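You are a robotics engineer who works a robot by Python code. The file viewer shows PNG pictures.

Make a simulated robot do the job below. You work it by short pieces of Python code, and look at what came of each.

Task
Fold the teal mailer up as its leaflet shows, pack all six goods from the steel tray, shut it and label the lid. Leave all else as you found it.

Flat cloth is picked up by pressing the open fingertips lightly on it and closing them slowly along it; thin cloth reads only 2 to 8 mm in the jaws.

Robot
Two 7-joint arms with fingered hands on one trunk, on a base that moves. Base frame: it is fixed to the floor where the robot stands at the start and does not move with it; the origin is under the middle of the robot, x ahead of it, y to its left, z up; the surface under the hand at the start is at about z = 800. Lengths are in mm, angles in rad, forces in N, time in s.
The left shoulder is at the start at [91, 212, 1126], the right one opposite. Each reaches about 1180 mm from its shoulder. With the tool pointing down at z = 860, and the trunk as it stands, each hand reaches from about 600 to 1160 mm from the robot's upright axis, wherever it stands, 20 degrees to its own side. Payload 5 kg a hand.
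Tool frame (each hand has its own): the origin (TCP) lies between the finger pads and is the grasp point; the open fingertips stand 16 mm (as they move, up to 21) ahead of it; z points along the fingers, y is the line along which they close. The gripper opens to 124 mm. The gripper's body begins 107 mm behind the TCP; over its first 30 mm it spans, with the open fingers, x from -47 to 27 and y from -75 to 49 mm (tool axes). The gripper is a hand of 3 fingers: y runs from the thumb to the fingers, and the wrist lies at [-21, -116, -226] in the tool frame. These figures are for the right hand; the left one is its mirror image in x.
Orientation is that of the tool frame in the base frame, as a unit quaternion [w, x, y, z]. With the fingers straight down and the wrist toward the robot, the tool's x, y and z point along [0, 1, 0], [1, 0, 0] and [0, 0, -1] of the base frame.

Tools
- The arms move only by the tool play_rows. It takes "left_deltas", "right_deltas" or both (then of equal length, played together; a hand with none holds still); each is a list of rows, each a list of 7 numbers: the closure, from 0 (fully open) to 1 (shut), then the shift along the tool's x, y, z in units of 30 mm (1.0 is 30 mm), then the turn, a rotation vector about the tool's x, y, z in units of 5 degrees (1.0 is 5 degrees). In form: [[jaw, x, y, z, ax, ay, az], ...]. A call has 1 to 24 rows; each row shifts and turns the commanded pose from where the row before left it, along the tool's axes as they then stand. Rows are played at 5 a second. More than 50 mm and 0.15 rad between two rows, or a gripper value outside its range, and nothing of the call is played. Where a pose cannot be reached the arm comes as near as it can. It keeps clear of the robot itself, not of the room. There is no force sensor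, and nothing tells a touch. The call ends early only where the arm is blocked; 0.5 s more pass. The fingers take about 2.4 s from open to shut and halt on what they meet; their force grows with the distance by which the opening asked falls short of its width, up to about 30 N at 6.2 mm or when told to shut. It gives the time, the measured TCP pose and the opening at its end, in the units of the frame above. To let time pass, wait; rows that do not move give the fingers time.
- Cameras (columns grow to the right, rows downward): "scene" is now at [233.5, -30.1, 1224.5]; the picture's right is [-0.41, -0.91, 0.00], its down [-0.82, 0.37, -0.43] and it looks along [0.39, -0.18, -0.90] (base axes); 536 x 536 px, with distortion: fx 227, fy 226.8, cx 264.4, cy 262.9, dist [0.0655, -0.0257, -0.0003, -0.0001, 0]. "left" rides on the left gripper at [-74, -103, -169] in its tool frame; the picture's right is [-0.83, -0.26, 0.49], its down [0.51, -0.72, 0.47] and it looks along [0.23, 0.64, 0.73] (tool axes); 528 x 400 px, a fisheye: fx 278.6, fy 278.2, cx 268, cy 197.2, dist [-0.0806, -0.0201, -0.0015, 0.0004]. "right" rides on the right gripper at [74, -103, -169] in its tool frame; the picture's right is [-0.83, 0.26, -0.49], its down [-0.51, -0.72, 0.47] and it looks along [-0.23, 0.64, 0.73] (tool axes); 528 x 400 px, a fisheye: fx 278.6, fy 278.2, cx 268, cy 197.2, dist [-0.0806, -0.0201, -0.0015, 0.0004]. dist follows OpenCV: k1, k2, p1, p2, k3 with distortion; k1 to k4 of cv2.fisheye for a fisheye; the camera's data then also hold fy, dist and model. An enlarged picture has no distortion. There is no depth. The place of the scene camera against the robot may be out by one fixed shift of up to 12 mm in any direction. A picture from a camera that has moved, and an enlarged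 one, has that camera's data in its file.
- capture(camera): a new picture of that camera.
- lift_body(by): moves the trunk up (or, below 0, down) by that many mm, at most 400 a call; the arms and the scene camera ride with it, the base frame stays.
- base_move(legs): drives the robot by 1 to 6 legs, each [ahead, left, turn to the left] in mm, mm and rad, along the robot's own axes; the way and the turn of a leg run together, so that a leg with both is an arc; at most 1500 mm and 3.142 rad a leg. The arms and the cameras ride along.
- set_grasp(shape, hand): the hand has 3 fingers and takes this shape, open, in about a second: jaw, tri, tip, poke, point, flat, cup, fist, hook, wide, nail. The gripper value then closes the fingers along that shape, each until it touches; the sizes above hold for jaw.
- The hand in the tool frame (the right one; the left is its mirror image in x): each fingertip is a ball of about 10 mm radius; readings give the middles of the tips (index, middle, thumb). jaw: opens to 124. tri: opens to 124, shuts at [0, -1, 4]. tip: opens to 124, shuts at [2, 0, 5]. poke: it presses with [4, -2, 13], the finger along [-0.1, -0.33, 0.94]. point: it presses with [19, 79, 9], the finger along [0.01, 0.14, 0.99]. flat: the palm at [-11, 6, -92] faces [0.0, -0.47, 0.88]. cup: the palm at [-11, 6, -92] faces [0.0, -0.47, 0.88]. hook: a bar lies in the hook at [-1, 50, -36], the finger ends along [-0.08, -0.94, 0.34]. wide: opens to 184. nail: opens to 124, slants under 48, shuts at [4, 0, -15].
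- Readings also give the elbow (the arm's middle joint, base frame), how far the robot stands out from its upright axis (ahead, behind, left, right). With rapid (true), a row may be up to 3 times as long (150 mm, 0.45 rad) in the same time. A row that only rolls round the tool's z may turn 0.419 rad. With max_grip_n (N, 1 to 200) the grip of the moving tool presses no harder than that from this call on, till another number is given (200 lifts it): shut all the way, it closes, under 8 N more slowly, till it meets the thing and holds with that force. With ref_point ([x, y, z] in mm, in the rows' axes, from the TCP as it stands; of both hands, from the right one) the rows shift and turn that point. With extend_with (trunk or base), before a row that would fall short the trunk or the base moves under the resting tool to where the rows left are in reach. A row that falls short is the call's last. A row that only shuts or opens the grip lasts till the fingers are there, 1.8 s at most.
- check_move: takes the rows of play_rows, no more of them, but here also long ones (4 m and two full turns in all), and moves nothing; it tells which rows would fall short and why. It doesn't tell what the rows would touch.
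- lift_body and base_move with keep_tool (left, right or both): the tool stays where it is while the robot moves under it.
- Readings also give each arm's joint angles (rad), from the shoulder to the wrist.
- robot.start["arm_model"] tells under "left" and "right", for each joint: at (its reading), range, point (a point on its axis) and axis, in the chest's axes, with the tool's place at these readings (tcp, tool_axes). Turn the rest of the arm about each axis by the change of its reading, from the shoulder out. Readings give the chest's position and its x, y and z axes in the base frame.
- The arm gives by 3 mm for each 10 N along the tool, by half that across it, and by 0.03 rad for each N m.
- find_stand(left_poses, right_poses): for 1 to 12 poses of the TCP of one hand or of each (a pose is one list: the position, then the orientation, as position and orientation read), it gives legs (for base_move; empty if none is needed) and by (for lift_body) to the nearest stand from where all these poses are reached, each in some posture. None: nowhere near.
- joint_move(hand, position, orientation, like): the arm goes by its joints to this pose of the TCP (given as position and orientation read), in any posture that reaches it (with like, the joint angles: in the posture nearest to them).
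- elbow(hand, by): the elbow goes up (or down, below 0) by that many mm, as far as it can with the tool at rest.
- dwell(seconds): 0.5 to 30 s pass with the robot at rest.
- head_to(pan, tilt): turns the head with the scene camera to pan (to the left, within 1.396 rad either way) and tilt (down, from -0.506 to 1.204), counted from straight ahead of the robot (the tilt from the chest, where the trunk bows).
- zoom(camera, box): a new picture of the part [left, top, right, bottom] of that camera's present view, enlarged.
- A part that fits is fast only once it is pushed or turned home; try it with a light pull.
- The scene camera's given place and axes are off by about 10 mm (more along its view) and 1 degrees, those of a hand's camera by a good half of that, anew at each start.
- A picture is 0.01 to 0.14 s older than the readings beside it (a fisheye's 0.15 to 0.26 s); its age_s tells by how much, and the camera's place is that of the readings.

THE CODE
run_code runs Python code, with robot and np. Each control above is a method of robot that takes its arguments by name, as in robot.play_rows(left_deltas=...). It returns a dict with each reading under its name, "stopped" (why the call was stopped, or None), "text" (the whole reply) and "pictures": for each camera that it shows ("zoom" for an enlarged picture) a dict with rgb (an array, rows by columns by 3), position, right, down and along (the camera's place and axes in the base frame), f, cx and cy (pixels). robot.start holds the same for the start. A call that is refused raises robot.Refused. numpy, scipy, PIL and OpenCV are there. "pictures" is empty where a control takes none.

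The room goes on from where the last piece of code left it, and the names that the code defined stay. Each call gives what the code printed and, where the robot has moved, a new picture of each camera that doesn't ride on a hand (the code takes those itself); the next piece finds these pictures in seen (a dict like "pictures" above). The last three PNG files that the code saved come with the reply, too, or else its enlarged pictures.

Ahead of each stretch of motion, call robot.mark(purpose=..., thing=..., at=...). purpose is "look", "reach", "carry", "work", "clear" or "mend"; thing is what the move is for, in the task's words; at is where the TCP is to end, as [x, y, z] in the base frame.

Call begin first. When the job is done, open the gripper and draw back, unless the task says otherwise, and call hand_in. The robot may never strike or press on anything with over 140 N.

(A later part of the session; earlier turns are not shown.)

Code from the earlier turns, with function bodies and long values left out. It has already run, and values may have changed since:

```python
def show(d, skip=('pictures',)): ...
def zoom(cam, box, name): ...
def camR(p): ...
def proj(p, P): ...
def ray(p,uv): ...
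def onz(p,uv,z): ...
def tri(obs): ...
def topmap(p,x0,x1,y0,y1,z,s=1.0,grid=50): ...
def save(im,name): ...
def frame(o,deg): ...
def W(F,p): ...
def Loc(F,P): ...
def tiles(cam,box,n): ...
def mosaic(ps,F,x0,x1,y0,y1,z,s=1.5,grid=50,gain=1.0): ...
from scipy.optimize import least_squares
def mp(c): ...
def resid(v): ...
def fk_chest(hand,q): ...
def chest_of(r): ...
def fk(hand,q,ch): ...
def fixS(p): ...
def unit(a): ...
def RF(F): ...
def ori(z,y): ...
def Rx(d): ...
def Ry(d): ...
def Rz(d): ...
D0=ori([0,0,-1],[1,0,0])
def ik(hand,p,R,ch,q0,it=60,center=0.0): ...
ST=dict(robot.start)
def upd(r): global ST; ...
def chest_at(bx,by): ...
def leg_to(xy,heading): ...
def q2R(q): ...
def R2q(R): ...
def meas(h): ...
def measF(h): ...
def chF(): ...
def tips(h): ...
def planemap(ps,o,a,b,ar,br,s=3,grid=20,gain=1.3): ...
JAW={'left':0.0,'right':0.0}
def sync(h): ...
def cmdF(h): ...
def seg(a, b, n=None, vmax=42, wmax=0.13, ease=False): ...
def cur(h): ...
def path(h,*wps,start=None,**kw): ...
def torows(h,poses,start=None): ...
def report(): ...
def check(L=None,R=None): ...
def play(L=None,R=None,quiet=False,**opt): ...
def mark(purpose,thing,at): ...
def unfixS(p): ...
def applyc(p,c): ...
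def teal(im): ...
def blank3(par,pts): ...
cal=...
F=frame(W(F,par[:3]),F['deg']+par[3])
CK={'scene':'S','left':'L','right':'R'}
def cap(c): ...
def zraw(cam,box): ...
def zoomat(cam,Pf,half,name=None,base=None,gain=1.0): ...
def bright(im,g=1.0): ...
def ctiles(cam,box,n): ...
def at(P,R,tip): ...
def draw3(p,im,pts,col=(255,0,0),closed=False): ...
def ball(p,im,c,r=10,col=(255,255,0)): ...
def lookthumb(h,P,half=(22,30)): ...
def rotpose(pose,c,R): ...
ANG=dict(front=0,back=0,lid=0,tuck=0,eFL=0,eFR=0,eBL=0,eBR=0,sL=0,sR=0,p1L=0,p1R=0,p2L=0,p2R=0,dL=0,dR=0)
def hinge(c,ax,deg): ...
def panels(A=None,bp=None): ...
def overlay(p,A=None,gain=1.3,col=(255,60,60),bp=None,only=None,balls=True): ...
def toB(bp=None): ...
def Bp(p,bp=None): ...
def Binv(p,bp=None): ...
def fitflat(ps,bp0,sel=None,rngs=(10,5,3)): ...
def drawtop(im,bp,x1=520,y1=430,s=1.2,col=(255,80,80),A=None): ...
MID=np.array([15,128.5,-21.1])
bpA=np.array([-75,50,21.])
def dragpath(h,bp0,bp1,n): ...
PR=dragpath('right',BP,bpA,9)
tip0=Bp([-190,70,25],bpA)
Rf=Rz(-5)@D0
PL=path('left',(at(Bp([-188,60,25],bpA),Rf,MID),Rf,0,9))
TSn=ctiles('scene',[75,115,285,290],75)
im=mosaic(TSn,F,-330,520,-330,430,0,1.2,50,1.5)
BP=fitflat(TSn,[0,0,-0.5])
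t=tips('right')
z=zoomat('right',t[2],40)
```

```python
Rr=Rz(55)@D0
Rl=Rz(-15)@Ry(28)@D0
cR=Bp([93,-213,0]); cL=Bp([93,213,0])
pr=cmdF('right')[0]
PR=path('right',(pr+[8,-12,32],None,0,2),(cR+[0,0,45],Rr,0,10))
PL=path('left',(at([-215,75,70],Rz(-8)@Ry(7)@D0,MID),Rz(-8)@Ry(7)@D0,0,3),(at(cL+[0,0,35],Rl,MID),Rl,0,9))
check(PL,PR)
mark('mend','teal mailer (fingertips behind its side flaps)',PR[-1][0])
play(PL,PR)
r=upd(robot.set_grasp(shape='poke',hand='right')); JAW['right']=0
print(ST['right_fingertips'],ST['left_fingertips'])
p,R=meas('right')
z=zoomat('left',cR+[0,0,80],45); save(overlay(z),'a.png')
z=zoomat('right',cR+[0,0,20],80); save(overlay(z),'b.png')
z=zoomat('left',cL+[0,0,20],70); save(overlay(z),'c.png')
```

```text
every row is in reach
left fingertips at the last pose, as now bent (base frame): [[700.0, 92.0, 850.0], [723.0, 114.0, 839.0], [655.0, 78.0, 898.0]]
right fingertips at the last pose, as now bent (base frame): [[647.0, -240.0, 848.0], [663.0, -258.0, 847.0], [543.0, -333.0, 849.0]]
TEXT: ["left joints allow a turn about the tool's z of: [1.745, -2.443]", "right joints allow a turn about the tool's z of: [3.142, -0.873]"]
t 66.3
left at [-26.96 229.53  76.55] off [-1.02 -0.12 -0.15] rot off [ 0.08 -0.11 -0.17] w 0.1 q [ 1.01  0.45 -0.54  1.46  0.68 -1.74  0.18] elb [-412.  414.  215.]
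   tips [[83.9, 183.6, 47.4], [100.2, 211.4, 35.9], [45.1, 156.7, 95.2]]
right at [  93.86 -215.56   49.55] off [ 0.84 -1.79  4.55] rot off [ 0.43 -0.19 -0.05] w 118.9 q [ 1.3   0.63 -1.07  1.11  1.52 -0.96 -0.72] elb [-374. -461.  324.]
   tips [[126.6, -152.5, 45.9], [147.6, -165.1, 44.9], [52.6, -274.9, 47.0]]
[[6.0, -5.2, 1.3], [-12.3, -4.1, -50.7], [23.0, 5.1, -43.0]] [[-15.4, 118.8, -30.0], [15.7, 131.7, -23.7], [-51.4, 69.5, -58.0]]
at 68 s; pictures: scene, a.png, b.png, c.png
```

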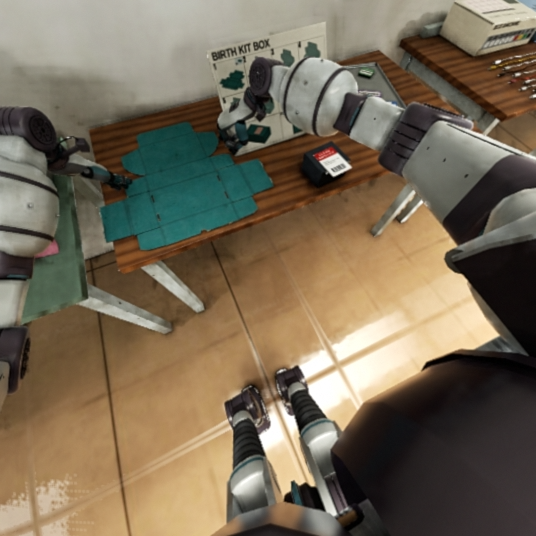

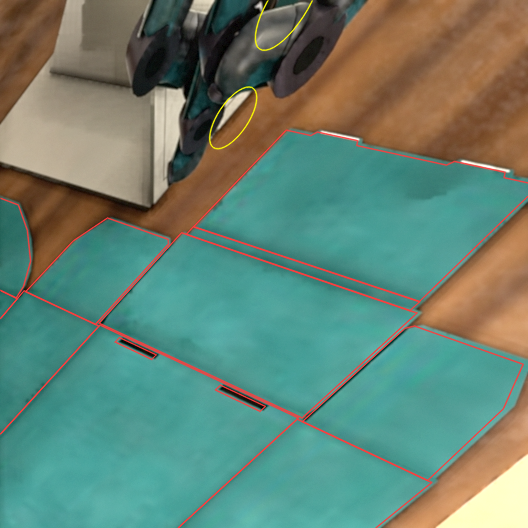

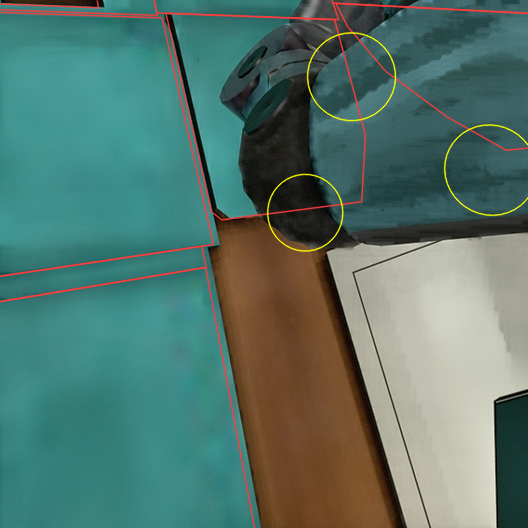

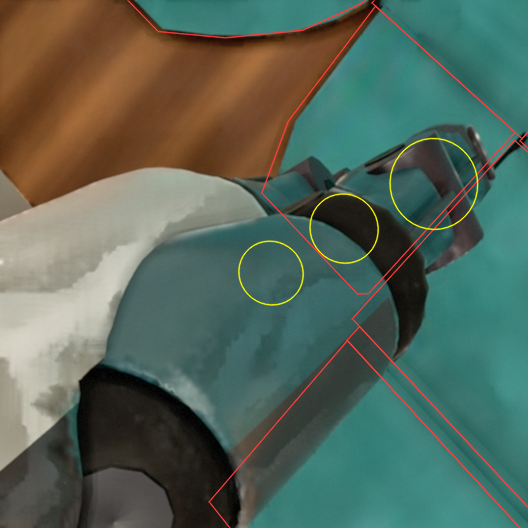

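```python
def cap(c):
    r=robot.capture(camera=c)
    if 'left_position' in r: upd(r)
    return applyc(r['pictures'][c],cal[CK[c]])
r=robot.capture(camera='scene'); print([k for k in r.keys()])
upd(r) if 'left_position' in r else None
print(ST['right_fingertips'],ST['left_fingertips']); report()
t=tips('right')
z1=zoomat('scene',t[0]+[0,0,20],28); save(overlay(z1),'a.png')
z2=zoomat('left',t[0]+[0,0,0],28); save(overlay(z2),'b.png')
z3=zoomat('scene',tips('left')[1],28); save(overlay(z3),'c.png')
```

```text
['stopped', 'text', 'taken', 'pictures']
[[6.0, -5.2, 1.3], [-12.3, -4.1, -50.7], [23.0, 5.1, -43.0]] [[-15.4, 118.8, -30.0], [15.7, 131.7, -23.7], [-51.4, 69.5, -58.0]]
left at [-26.88 229.24  76.45] off [-0.93 -0.41 -0.25] rot off [ 0.08 -0.11 -0.17] w 0.1 q [ 1.01  0.45 -0.54  1.46  0.68 -1.74  0.18] elb [-412.  414.  215.]
   tips [[84.0, 183.3, 47.3], [100.3, 211.1, 35.8], [45.1, 156.4, 95.1]]
right at [  93.88 -215.97   49.65] off [ 0.85 -2.2   4.65] rot off [ 0.43 -0.19 -0.05] w 0.0 q [ 1.3   0.63 -1.07  1.11  1.52 -0.96 -0.72] elb [-376. -458.  323.]
   tips [[86.0, -216.8, 48.3], [101.4, -226.8, 100.3], [77.8, -198.9, 92.7]]
at 68 s; pictures: a.png, b.png, c.png
```

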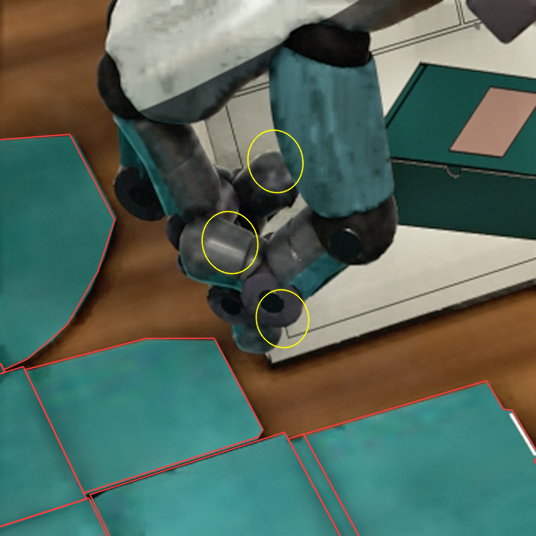

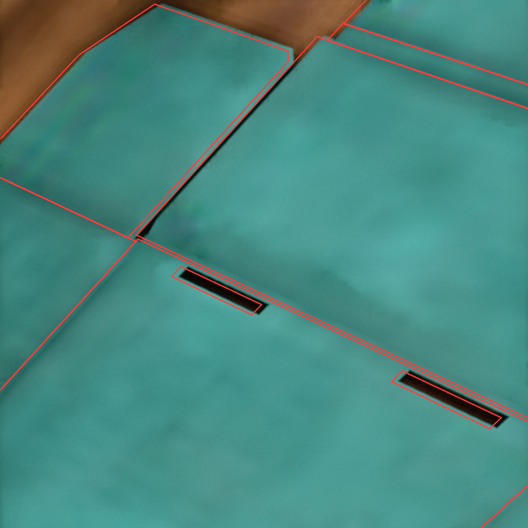

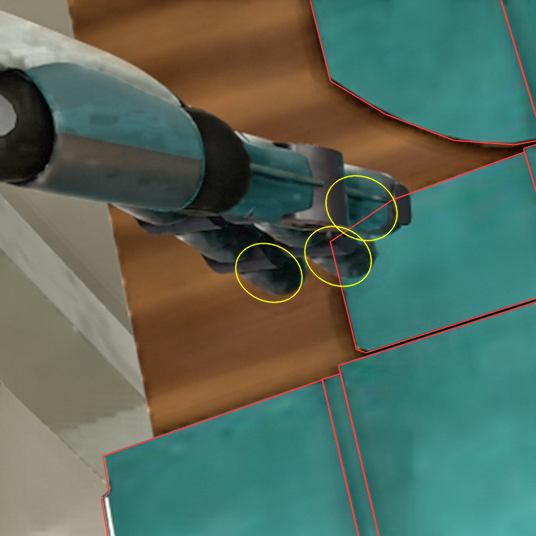

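```python
sync('right')
PK=np.array([5,1.3,3.6]); MID=np.array([15.7,131.7,-23.7])
cR=Bp([95,-215,0]); cL=Bp([95,215,0])
PR=path('right',(at(cR+[0,0,16],Rr,PK),Rr,0,3),(at(cR+[0,0,7.5],Rr,PK),Rr,0,2))
PL=path('left',(at(cL+[0,0,16],Rl,MID),Rl,0,3),(at(cL+[0,0,7.5],Rl,MID),Rl,0,2))
mark('reach','teal mailer',PR[-1][0])
play(PL,PR); print(ST['right_fingertips'],ST['left_fingertips'])
z1=zoomat('scene',cR+[0,0,10],20); save(overlay(z1),'a.png')
z3=zoomat('scene',cL+[0,0,10],20); save(overlay(z3),'b.png')
```

```text
TEXT: ["left joints allow a turn about the tool's z of: [1.745, -2.443]", "right joints allow a turn about the tool's z of: [2.967, -0.698]"]
t 70.2
left at [-28.54 232.4   50.45] off [-0.52  0.4   2.04] rot off [ 0.04 -0.19 -0.  ] w 0.1 q [ 0.99  0.45 -0.55  1.44  0.67 -1.69  0.17] elb [-423.  414.  205.]
   tips [[82.5, 186.7, 21.5], [98.7, 214.6, 9.9], [43.7, 159.8, 69.2]]
right at [  98.45 -217.34   11.35] off [0.09 2.38 0.25] rot off [ 0.    0.   -0.15] w 0.0 q [ 1.27  0.59 -1.06  1.02  1.52 -0.94 -0.79] elb [-370. -444.  305.]
   tips [[89.3, -220.3, 11.0], [106.6, -228.3, 68.1], [82.7, -200.5, 53.9]]
[[5.8, -7.7, 0.3], [-13.0, -4.3, -56.8], [22.6, 4.7, -42.6]] [[-15.4, 118.8, -30.0], [15.7, 131.7, -23.7], [-51.4, 69.5, -58.0]]
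at 70 s; pictures: scene, a.png, b.png
```

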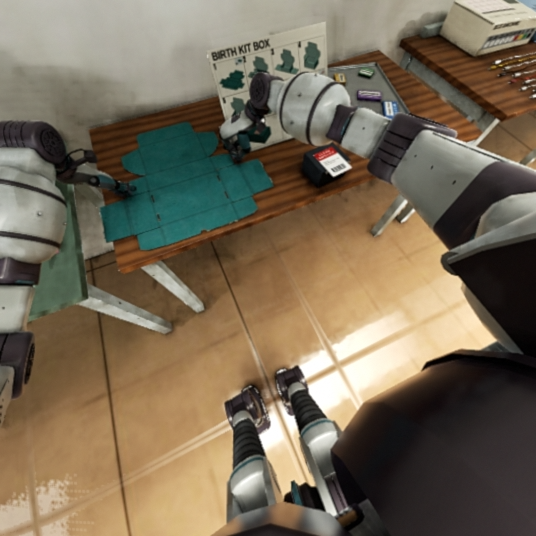

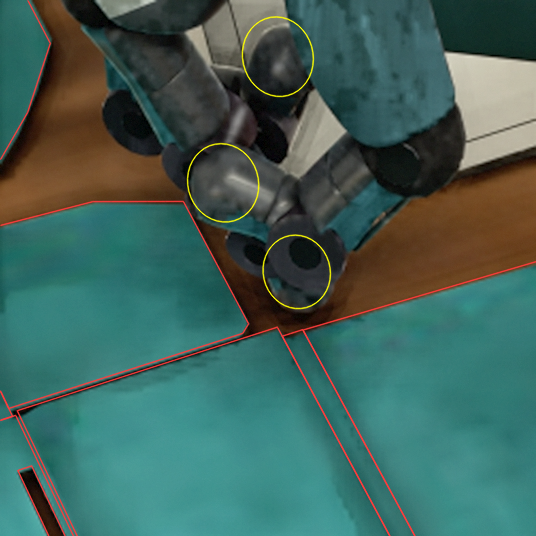

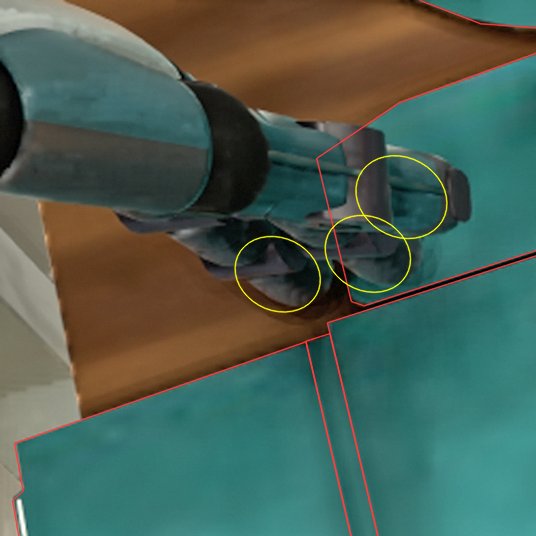

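```python
PK=np.array([5.8,-7.7,0.3])
offR=measF('right')[0]-cmdF('right')[0]; offR[2]=0
bR=np.array([90,-209.5,8.5]); bL=np.array([88,210,8.5])
PR=[(at(Bp(bR+[1,0,0]),Rr,PK)-offR,Rr,0)]; PL=[(at(Bp(bL+[2,0,0]),Rl,MID),Rl,0)]
n=12
for i in range(1,n+1):
    t=i/n; t=0.5*t+0.5*t*t*(3-2*t); b=BP+(bpA-BP)*t
    PR.append((at(Bp(bR,b),Rr,PK)-offR,Rr,0)); PL.append((at(Bp(bL,b),Rl,MID),Rl,0))
mark('carry','teal mailer (slide its front wall over the table edge)',PR[-1][0])
play(PL,PR)
TSn=ctiles('scene',[75,115,285,290],75)
try: BP=fitflat(TSn,bpA,rngs=(14,6,3))
except Exception as e: print(e)
im=mosaic(TSn,F,-330,520,-330,430,0,1.2,50,1.5); drawtop(im,BP); save(im,'a.png')
```

```text
TEXT: ["left joints allow a turn about the tool's z of: [3.316, -2.443]", "right joints allow a turn about the tool's z of: [2.967, -0.873]"]
t 73.4
left at [-195.28  295.72   51.65] off [-0.05  0.32  2.24] rot off [-0.06 -0.28 -0.04] w 0.1 q [ 0.65  0.7  -0.41  1.91  0.77 -1.74  0.29] elb [-562.  518.  189.]
   tips [[-84.2, 249.9, 23.0], [-69.3, 277.2, 11.8], [-123.2, 223.1, 70.7]]
right at [  94.56 -112.68   13.05] off [1.38 0.05 4.25] rot off [ 0.09 -0.13 -0.2 ] w 0.0 q [ 1.29  0.5  -1.12  1.09  1.4  -0.9  -0.59] elb [-356. -400.  304.]
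   tips [[90.4, -109.4, 9.9], [102.6, -123.8, 69.8], [85.4, -110.9, 62.8]]
fit [-62.84  35.26  17.63] 7 1.3146207777137189
at 73 s; pictures: scene, a.png
```

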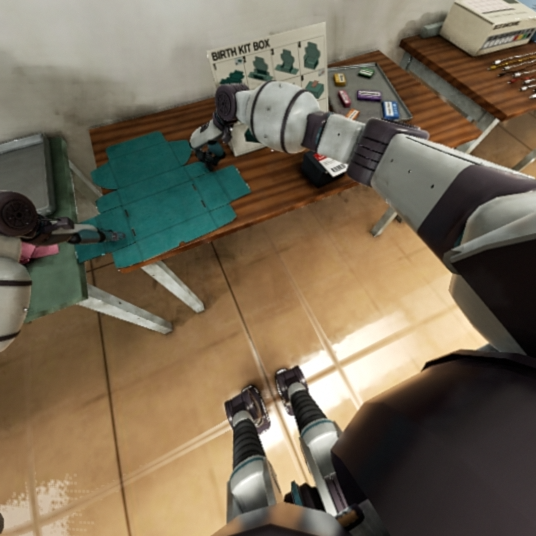

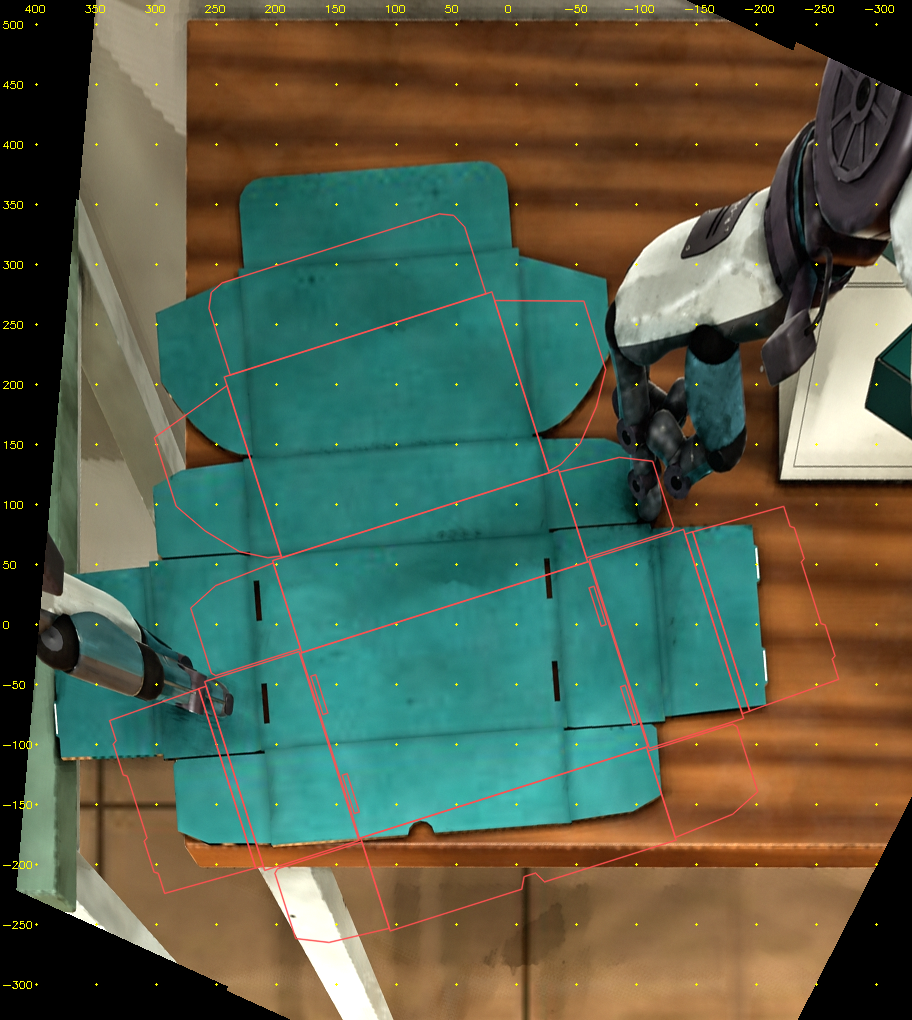

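```python
BP=fitflat(TSn,[-13.5,91,4.3],rngs=(8,4,3))
im=mosaic(TSn,F,-330,520,-330,430,0,1.2,50,1.5); drawtop(im,BP); save(im,'a.png')
z=zoomat('left',Bp([-40,270,0]),130); save(overlay(z),'b.png')
z=zoomat('scene',Bp([-40,270,0]),30); save(overlay(z),'c.png')
print(ST['right_fingertips'],ST['left_fingertips'])
```

```text
fit [-13.53  91.5    4.24] 176 0.7926818075798289
[[5.3, 0.3, 3.1], [-13.0, -4.3, -56.8], [8.4, -3.7, -49.8]] [[-15.4, 118.8, -30.0], [14.8, 130.5, -23.5], [-51.4, 69.5, -58.0]]
at 73 s; pictures: a.png, b.png, c.png
```

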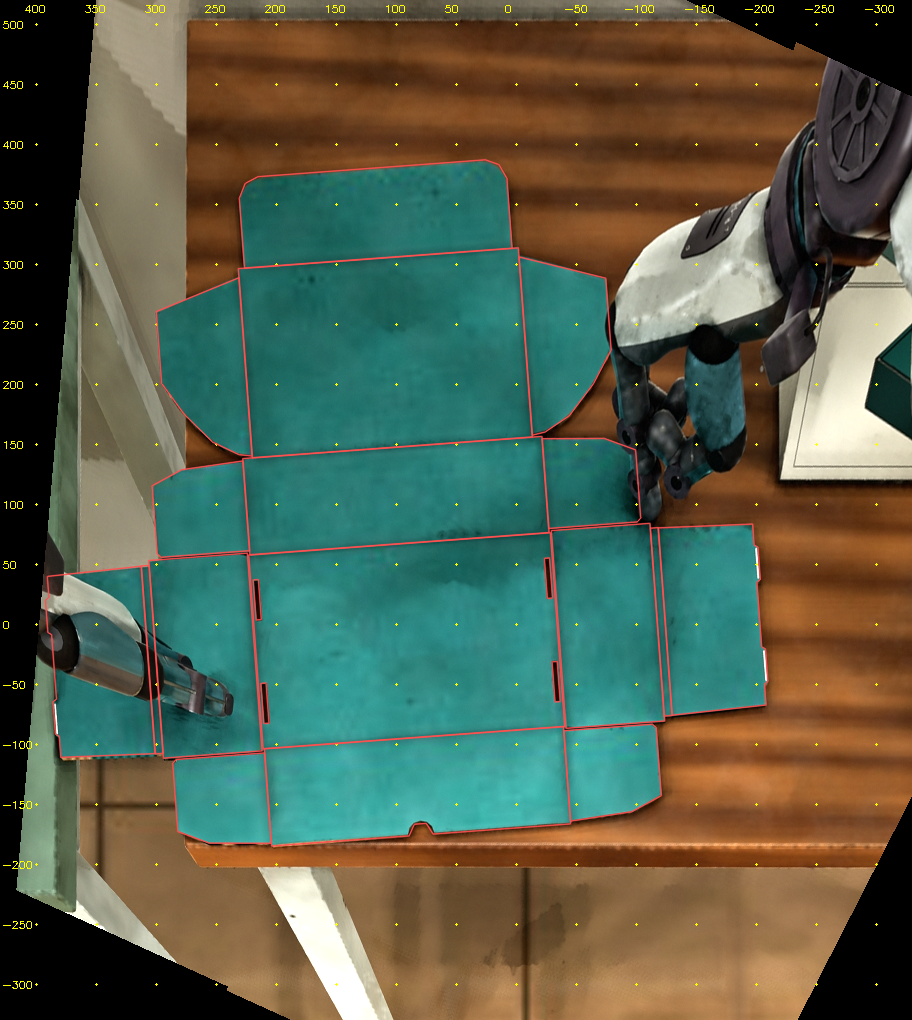

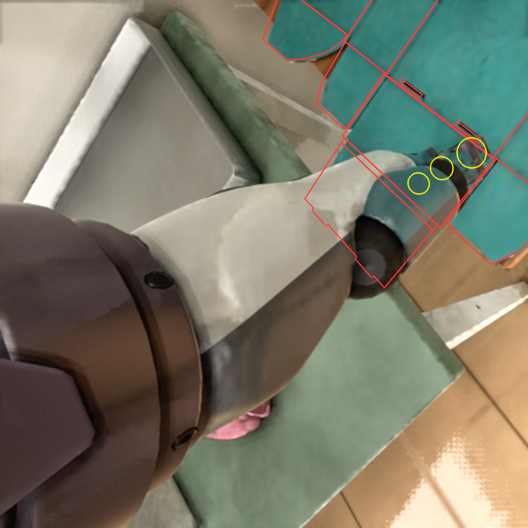

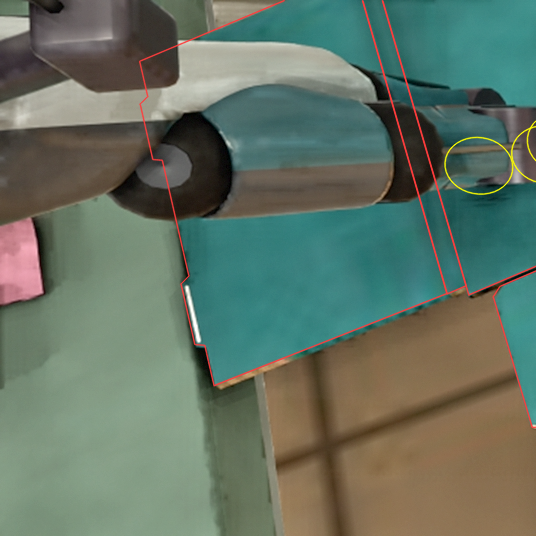

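```python
PK=np.array([5.3,0.3,3.1]); MID=np.array([15.2,131.2,-23.6]); IDX=np.array([-15.4,118.8,-30.0])
Rh=Rz(40)@Ry(-10)@D0
hold=Bp([-35,15,0])
pr=cmdF('right')[0]
PR=path('right',(pr+[-8,8,26],None,0,2),(at(hold+[0,0,30],Rh,PK),Rh,0,7),(at(hold+[0,0,14],Rh,PK),Rh,0,2),(at(hold+[0,0,6.5],Rh,PK),Rh,0,2))
def RL(pitch,yaw=-86): return Rz(yaw)@Ry(pitch)@D0
PL=path('left',(at([-55,280,40],Rl,MID),Rl,0,2),(at([225,316,35],RL(22),MID),RL(22),0,11),(at([228,316,-22],RL(22),MID),RL(22),0,3))
check(PL,PR)
```

```text
left hand would fall short: row 12, 13, 14, 15, 16 (row 12: the arm is stretched; short by 39.0 mm and 0.105 rad; the last pose is in reach with the trunk moved by -250.0 mm; with extend_with the robot looks for a place from which the rows are in reach)
left fingertips at the last pose, as now bent (base frame): [[847.0, 194.0, 791.0], [875.0, 179.0, 782.0], [820.0, 237.0, 836.0]]
right fingertips at the last pose, as now bent (base frame): [[550.0, 56.0, 807.0], [544.0, 34.0, 866.0], [537.0, 54.0, 859.0]]
at 73 s; pictures: scene
```

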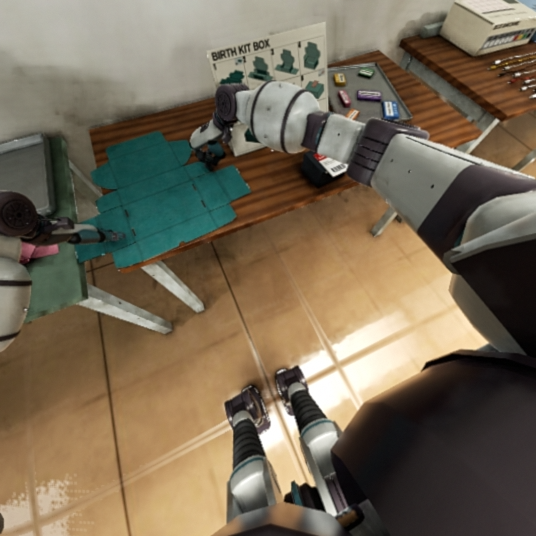

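```python
def RL(pitch,yaw=-80,lean=15): return Ry(-lean)@Rz(yaw)@Ry(pitch)@D0
def chest_at(bx,by):
    c,C=chF(); r=Loc(F,ST['robot x, y, heading'][:2]+[0]); return c+np.array([bx-r[0],by-r[1],0]),C
K={'entry':('left',at([228,316,-22],RL(22),MID),RL(22)),
   'entry2':('left',at([228,316,-22],RL(22,-75,22),MID),RL(22,-75,22)),
   'up':('left',at([40,250,130],RL(0,-86,40),MID),RL(0,-86,40)),
   'front':('left',at([-215,150,-22],Rz(-20)@D0,MID),Rz(-20)@D0),
   'hold':('right',at(hold,Rh,PK),Rh)}
for bx,by in [(-767,12),(-720,50),(-690,60),(-660,60)]:
    out=[]
    for k,(h,p,R) in K.items():
        q,err,m,P=ik(h,p,R,chest_at(bx,by),ST[h+'_joint angles'],60,0.3); out.append(f"{k}:{'X' if err>3 else ''}{m:.2f} q4={q[3]:.2f} elb{P[3].round()}")
    print(bx,by,' | '.join(out))
```

```text
-767 12 entry:X0.00 q4=0.03 elb[-274.  327.  400.] | entry2:0.52 q4=0.56 elb[-338.  409.  314.] | up:1.03 q4=1.48 elb[-536.  557.  242.] | front:0.22 q4=2.29 elb[-763.  549.  179.] | hold:0.83 q4=1.63 elb[-413. -373.  206.]
-720 50 entry:0.68 q4=0.72 elb[-302.  465.  311.] | entry2:0.91 q4=0.94 elb[-347.  500.  277.] | up:0.85 q4=1.66 elb[-523.  620.  252.] | front:0.15 q4=2.36 elb[-741.  570.  168.] | hold:0.73 q4=1.78 elb[-402. -381.  201.]
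-690 60 entry:0.85 q4=0.92 elb[-302.  510.  298.] | entry2:0.97 q4=1.10 elb[-343.  535.  268.] | up:0.76 q4=1.75 elb[-515.  646.  263.] | front:0.12 q4=2.40 elb[-732.  578.  170.] | hold:0.66 q4=1.86 elb[-391. -388.  197.]
-660 60 entry:0.85 q4=1.06 elb[-299.  539.  291.] | entry2:0.97 q4=1.22 elb[-340.  558.  264.] | up:0.69 q4=1.83 elb[-509.  662.  275.] | front:0.08 q4=2.43 elb[-723.  585.  183.] | hold:0.59 q4=1.93 elb[-377. -396.  191.]
at 73 s; pictures: none, as the robot has not moved
```

```python
THF=np.array([-51.4,69.5,-58.0]); CAML=np.array([-74,-103,-169.]); WRL=np.array([21,-116,-226.])
for (pi,yw,ln) in [(22,-75,22),(18,-80,25),(15,-78,22)]:
    R=RL(pi,yw,ln); T=at([240,316,-22],R,MID)
    print(pi,yw,ln,'idx',T+R@IDX,'thumb',T+R@THF,'palm',T+R@[11,6,-92],'knuckle',T+R@[0,45,-72],'cam',T+R@CAML,'wr',T+R@WRL,'fdir',R@[0,0.88,0.47])
Re=RL(18,-79,24)
PL=path('left',(at([-55,280,42],Rl,MID),Rl,0,2),(at([240,318,38],Re,MID),Re,0,12),(at([244,320,-26],Re,MID),Re,0,3))
check(PL,PR)
```

```text
22 -75 22 idx [206.45 316.87 -24.15] thumb [149.11 341.57   0.61] palm [173.2  402.29  70.  ] knuckle [182.65 371.75  38.06] cam [ 37.71 450.05 136.29] wr [103.4  465.65 225.08] fdir [ 0.44 -0.62 -0.65]
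18 -80 25 idx [206.95 320.35 -26.47] thumb [151.11 351.76  -6.31] palm [177.   411.72  63.09] knuckle [185.17 379.37  32.62] cam [ 43.38 475.62 118.75] wr [104.39 486.94 211.44] fdir [ 0.41 -0.68 -0.6 ]
15 -78 22 idx [206.74 319.73 -25.31] thumb [151.4  351.74  -4.74] palm [179.4  416.1   59.72] knuckle [186.71 382.03  30.95] cam [ 47.43 481.92 117.05] wr [112.12 499.52 206.2 ] fdir [ 0.4  -0.71 -0.58]
left hand would fall short: row 17 (row 17: the arm is stretched; short by 19.0 mm and 0.0 rad; the last pose is in reach with the trunk moved by -150.0 mm; with extend_with the robot looks for a place from which the rows are in reach)
left fingertips at the last pose, as now bent (base frame): [[860.0, 190.0, 773.0], [891.0, 178.0, 778.0], [816.0, 236.0, 795.0]]
right fingertips at the last pose, as now bent (base frame): [[550.0, 56.0, 807.0], [544.0, 34.0, 866.0], [537.0, 54.0, 859.0]]
at 73 s; pictures: scene
```

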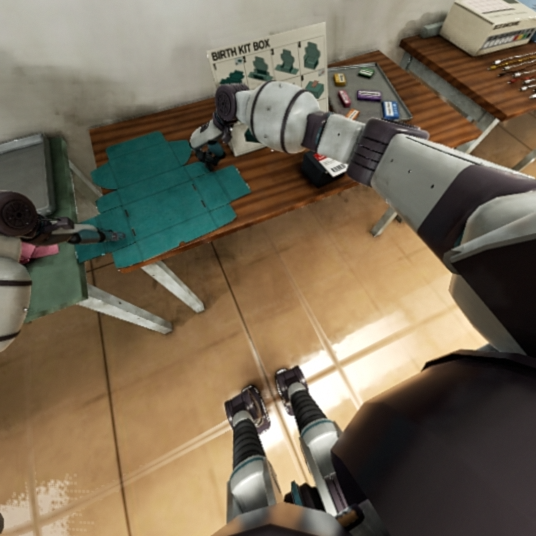

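```python
Re=RL(22,-75,22)
PL=path('left',(at([-55,280,42],Rl,MID),Rl,0,2),(at([228,316,38],Re,MID),Re,0,12),(at([232,317,-24],Re,MID),Re,0,3))
t=check(PL,PR)
if t.startswith('every'):
    mark('reach','back wall and lid of the teal mailer',PL[-1][0])
    play(PL,PR); print(ST['right_fingertips'],ST['left_fingertips'])
    z=zoomat('scene',[200,310,0],35); save(overlay(z),'a.png')
    z=zoomat('left',[200,300,0],110); save(overlay(z),'b.png')
    z=zoomat('right',[200,300,0],60); save(overlay(z),'c.png')
```

```text
every row is in reach
left fingertips at the last pose, as now bent (base frame): [[847.0, 189.0, 777.0], [879.0, 179.0, 780.0], [800.0, 229.0, 802.0]]
right fingertips at the last pose, as now bent (base frame): [[550.0, 56.0, 807.0], [544.0, 34.0, 866.0], [537.0, 54.0, 859.0]]
TEXT: ["left joints allow a turn about the tool's z of: [0.0, -2.793]", "right joints allow a turn about the tool's z of: [2.443, -3.316]"]
t 77.3
left at [176.66 439.85  -6.45] off [-0.2   0.74 10.42] rot off [-3.31 -1.91 -0.51] w 0.1 q [ 1.28  0.42 -0.51  0.52  1.09 -1.03 -1.64] elb [-337.  403.  310.]
   tips [[197.4, 318.1, -8.0], [235.5, 312.4, 2.6], [139.5, 344.7, 13.3]]
right at [-46.91 101.39  16.25] off [-0.14  2.12  6.75] rot off [ 0.25 -0.36  0.16] w 0.0 q [ 1.07  0.45 -1.15  1.63  0.56 -0.84  0.43] elb [-399. -377.  221.]
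   tips [[-46.5, 107.7, 12.3], [-49.7, 82.1, 71.3], [-62.0, 99.7, 64.5]]
[[4.5, 3.6, 4.7], [-13.0, -4.3, -56.8], [8.4, -3.7, -49.8]] [[-15.4, 118.8, -30.0], [20.8, 135.8, -30.3], [-51.4, 69.5, -58.0]]
at 77 s; pictures: scene, a.png, b.png, c.png
```

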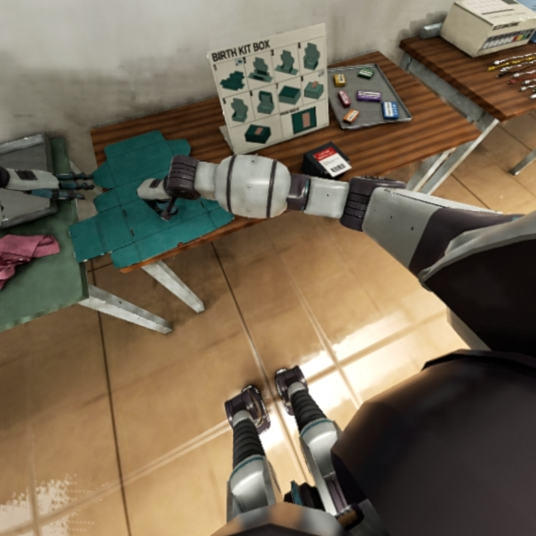

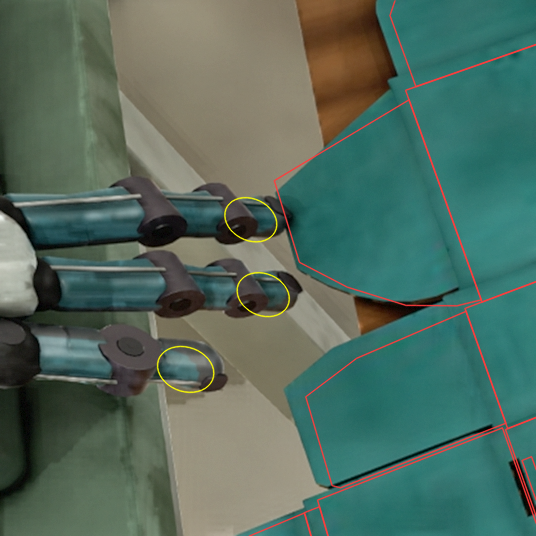

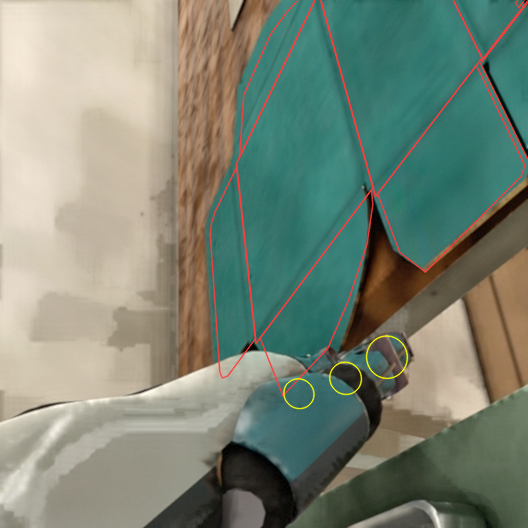

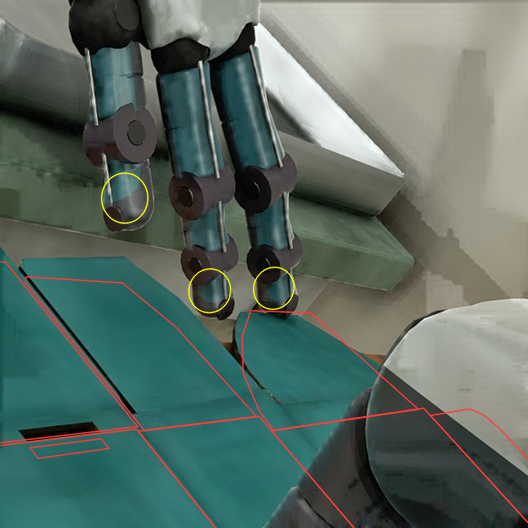

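```python
mark('mend','back wall and lid of the teal mailer',at([232,333,-22],Re,MID))
PL=path('left',(at([231,324,-12],Re,MID),Re,0,1),(at([231,333,-14],Re,MID),Re,0,1),(at([232,333,-22],Re,MID),Re,0,1))
play(PL); print(ST['right_fingertips'],ST['left_fingertips'])
TSn=ctiles('scene',[55,115,265,290],75)
im=mosaic(TSn,F,-330,520,-330,430,0,1.2,50,1.5); drawtop(im,BP); save(im,'a.png')
z=zoomat('left',[200,300,0],110); save(overlay(z),'b.png')
z=zoomat('right',[200,300,0],60); save(overlay(z),'c.png')
```

```text
TEXT: ["left joints allow a turn about the tool's z of: [0.0, -2.793]"]
t 79.3
left at [178.21 454.06 -13.15] off [ 1.35 -1.05  1.72] rot off [ 0.03 -0.13 -0.3 ] w 0.1 q [ 1.32  0.41 -0.54  0.45  1.04 -1.03 -1.65] elb [-326.  394.  324.]
   tips [[199.2, 332.7, -22.4], [232.6, 335.9, -22.7], [141.9, 357.7, 2.2]]
right at [-45.39 102.26  14.25] off [1.38 2.98 4.75] rot off [ 0.32 -0.14  0.17] w 0.0 q [ 1.07  0.45 -1.15  1.64  0.56 -0.84  0.43] elb [-399. -377.  221.]
   tips [[-47.1, 105.7, 10.4], [-47.9, 82.9, 69.3], [-61.5, 100.5, 62.4]]
[[3.7, 0.2, 4.0], [-13.0, -4.3, -56.8], [9.2, -4.6, -49.8]] [[-15.4, 118.8, -30.0], [15.3, 128.0, -19.9], [-51.4, 69.5, -58.0]]
at 79 s; pictures: scene, a.png, b.png, c.png
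```

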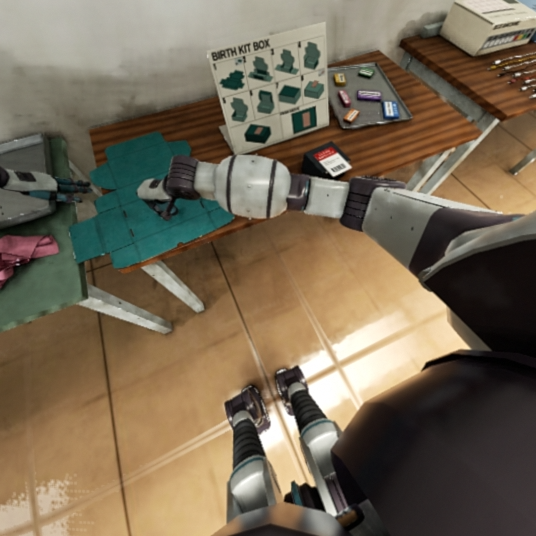

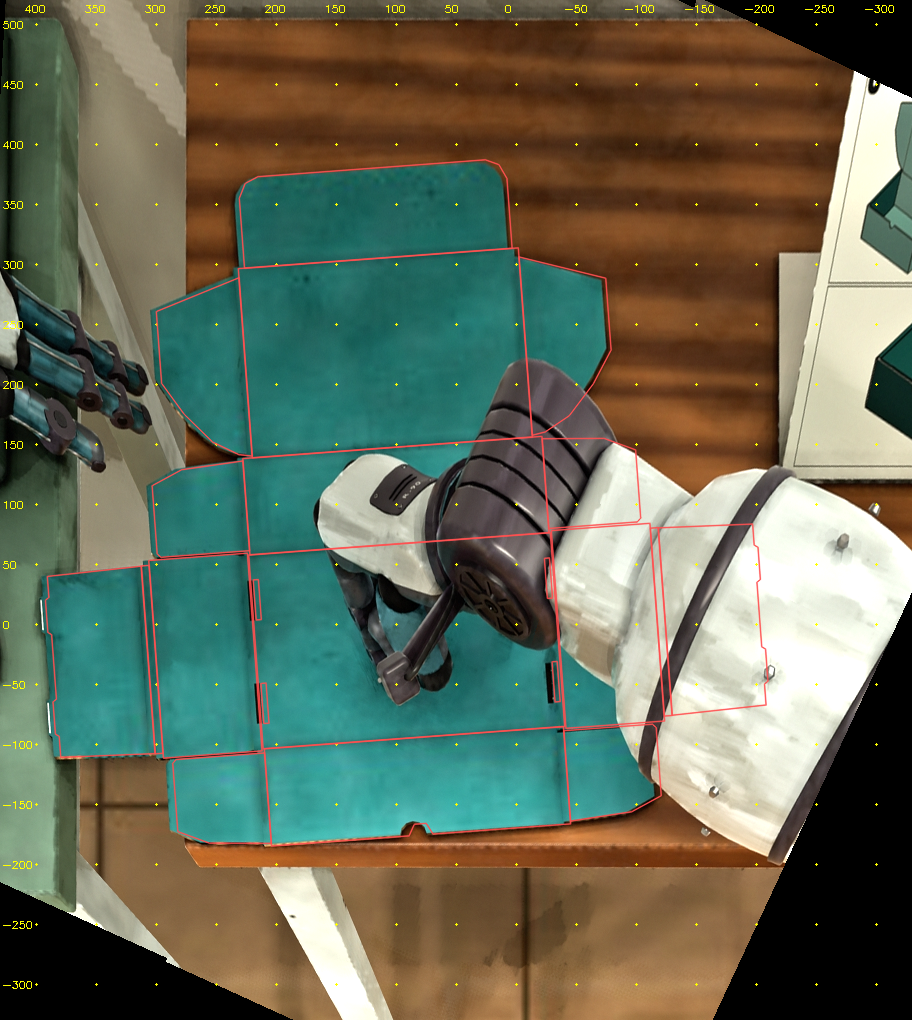

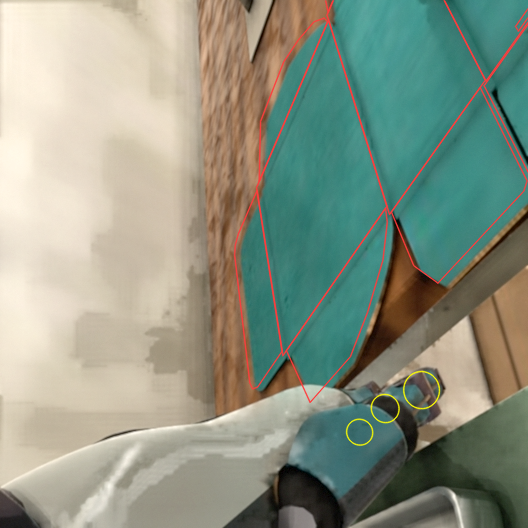

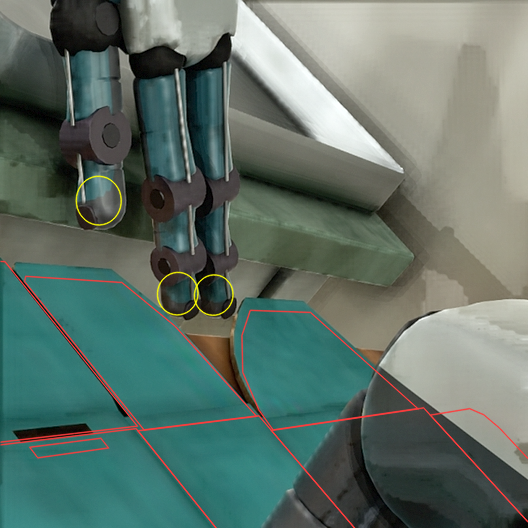

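```python
BP=fitflat(TSn,BP+[0,4,0],rngs=(6,3))
PL=path('left',(at([233,300,-24],Re,MID),Re,0,3),(at([233,295,-12],Re,MID),Re,0,1),(at([230,294,18],Re,MID),Re,0,3))
mark('work','fold the back wall of the teal mailer up',PL[-1][0])
play(PL); print(ST['right_fingertips'],ST['left_fingertips'])
def look3(Pf,hs=(60,120,100),A=None,cams=('scene','left','right')):
    out=[]
    for c,hf,n in zip(cams,hs,'abc'):
        z=zoomat(c,Pf,hf); save(overlay(z,A),n+'.png'); out.append(z)
    return out
Z=look3(Bp([220,60,20]),(60,150,120),dict(back=13))
```

```text
fit [-13.5   96.81   4.02] 124 0.8432902983286389
TEXT: ["left joints allow a turn about the tool's z of: [0.349, -2.967]"]
t 81.2
left at [174.93 415.26  22.95] off [ 0.07 -0.85 -2.18] rot off [ 0.35 -0.17 -0.02] w 0.1 q [ 1.26  0.45 -0.56  0.7   0.98 -1.11 -1.45] elb [-347.  409.  303.]
   tips [[196.5, 294.1, 13.0], [230.8, 293.1, 15.1], [139.1, 318.6, 37.7]]
right at [-44.97 101.55  14.25] off [1.8  2.27 4.75] rot off [ 0.29 -0.25  0.17] w 0.0 q [ 1.07  0.45 -1.15  1.64  0.56 -0.84  0.43] elb [-406. -377.  219.]
   tips [[-45.5, 106.6, 10.4], [-47.6, 82.2, 69.3], [-61.2, 99.8, 62.4]]
[[4.2, 2.1, 4.3], [-13.0, -4.3, -56.8], [9.2, -4.6, -49.8]] [[-15.4, 118.8, -30.0], [15.8, 131.6, -23.3], [-51.4, 69.5, -58.0]]
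at 81 s; pictures: scene, a.png, b.png, c.png
```

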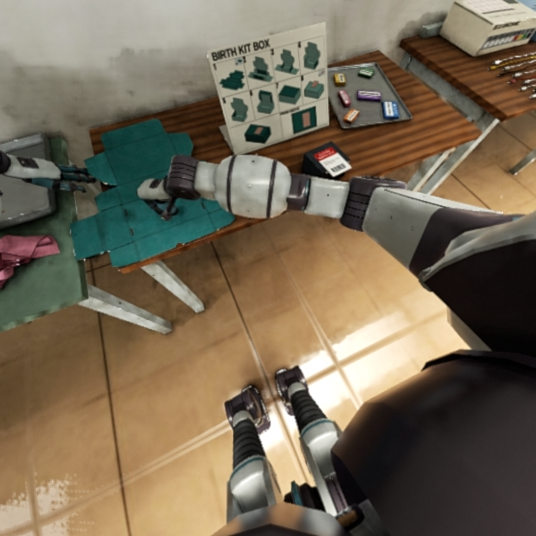

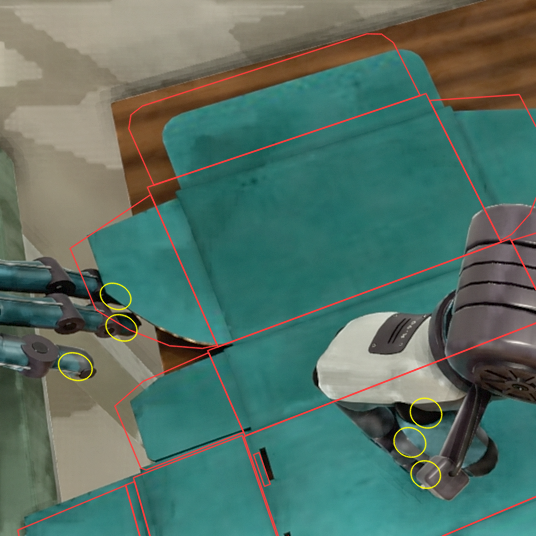

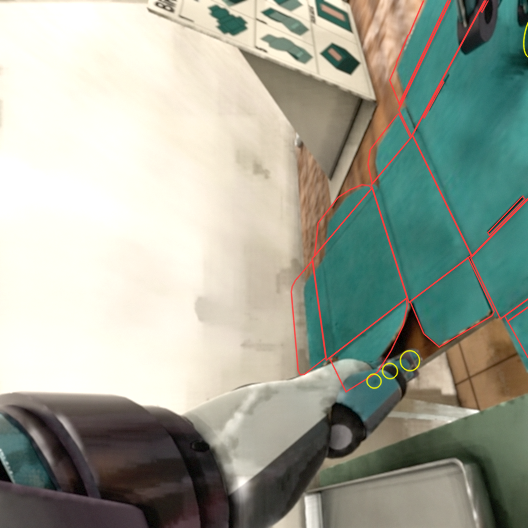

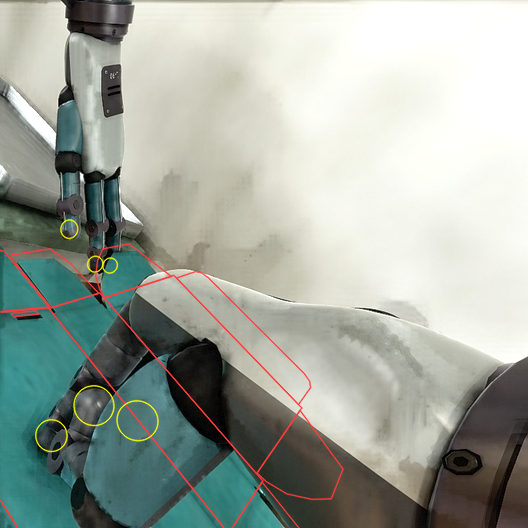

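```python
def mpt(panel,xy,A=None,bp=None,PN=None):
    T=(PN or panels(A,bp))[panel][1]; return (T@np.array([xy[0],xy[1],0,1.]))[:3]
def fitpts(obs,free,pose=True,setit=True,w=0.02):
    global BP
    x0=np.array(list(BP)+[ANG[k] for k in free],float)
    def f(x):
        PN=panels(dict(zip(free,x[3:])),x[:3] if pose else BP); r=[]
        for p,pn,xy,uv in obs:
            X=W(F,mpt(pn,xy,PN=PN)); r+=list(np.cross(X-p['position'],ray(p,uv)))
        return np.concatenate([r,(x-x0)*w])
    s=least_squares(f,x0,loss='soft_l1'); e=np.linalg.norm(s.fun[:3*len(obs)].reshape(-1,3),axis=1)
    print('pose',s.x[:3],dict(zip(free,s.x[3:].round(1).tolist())),'res',e.round(1))
    if setit:
        if pose: BP=s.x[:3]
        ANG.update(dict(zip(free,s.x[3:])))
z=zoomat('scene',Bp([230,130,10]),34); save(bright(z['rgb'],1.4),'a.png')
z2=zoomat('left',Bp([230,130,10]),75); save(bright(z2['rgb'],1.1),'b.png')
z3=zoomat('right',Bp([200,160,10]),40); save(bright(z3['rgb'],1.4),'c.png')
```

```text
at 81 s; pictures: a.png, b.png, c.png
```

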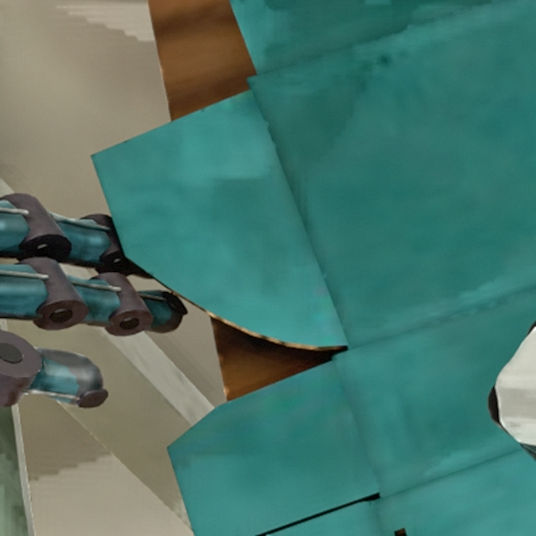

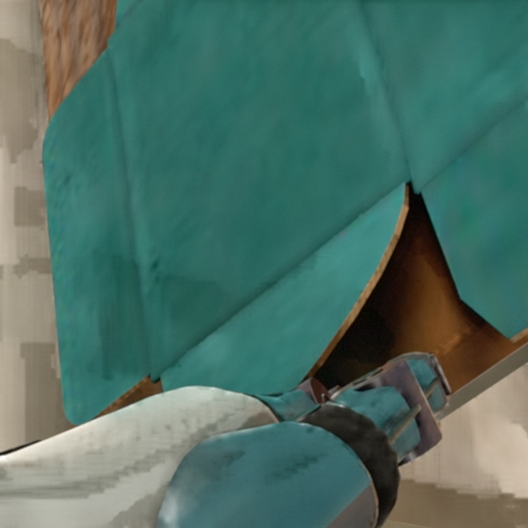

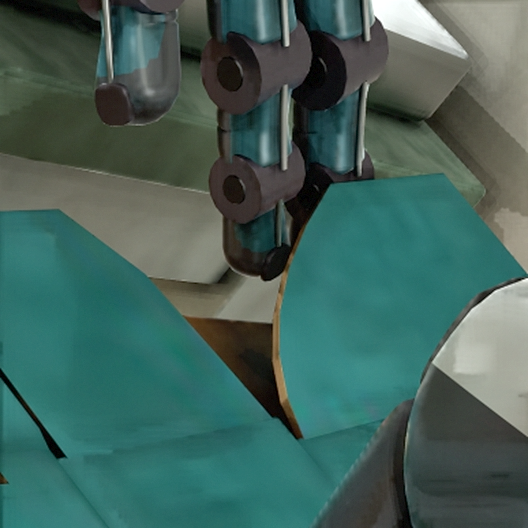

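```python
fitpts([(z,'lid',(319.6,117),(248,78)),(z,'dL',(289,187.8),(92,156)),(z,'dL',(229,187.8),(125,256)),(z,'eBL',(144.5,202),(168,448)),(z,'eBL',(156,176.5),(219,406)),(z,'lid',(161.5,117),(346,348)),(z,'base',(82,125),(379,496)),
 (z3,'dL',(289,187.8),(443,174)),(z3,'dL',(229,187.8),(331,184)),(z3,'eBL',(144.5,202),(60,209)),(z3,'base',(82,125),(63,456)),(z3,'lid',(161.5,117),(301,438)),
 (z2,'lid',(161.5,117),(409,183)),(z2,'lid',(319.6,117),(153,380)),(z2,'lid',(319.6,-117),(108,48)),
 (Z[0],'lid',(319.6,-117),(451,107)),(Z[0],'base',(60,121.6),(263,450)),(Z[0],'tuck',(394.8,-95),(400,51))],['back','lid','dL','tuck'])
```

```text
pose [-14.25  93.91   1.93] {'back': 6.8, 'lid': 2.3, 'dL': 15.0, 'tuck': 2.1} res [3.5 0.5 1.4 1.  0.3 1.5 0.5 1.  0.1 0.3 0.1 1.  3.7 1.7 3.5 2.2 2.1 2.8]
at 81 s; pictures: none, as the robot has not moved
```

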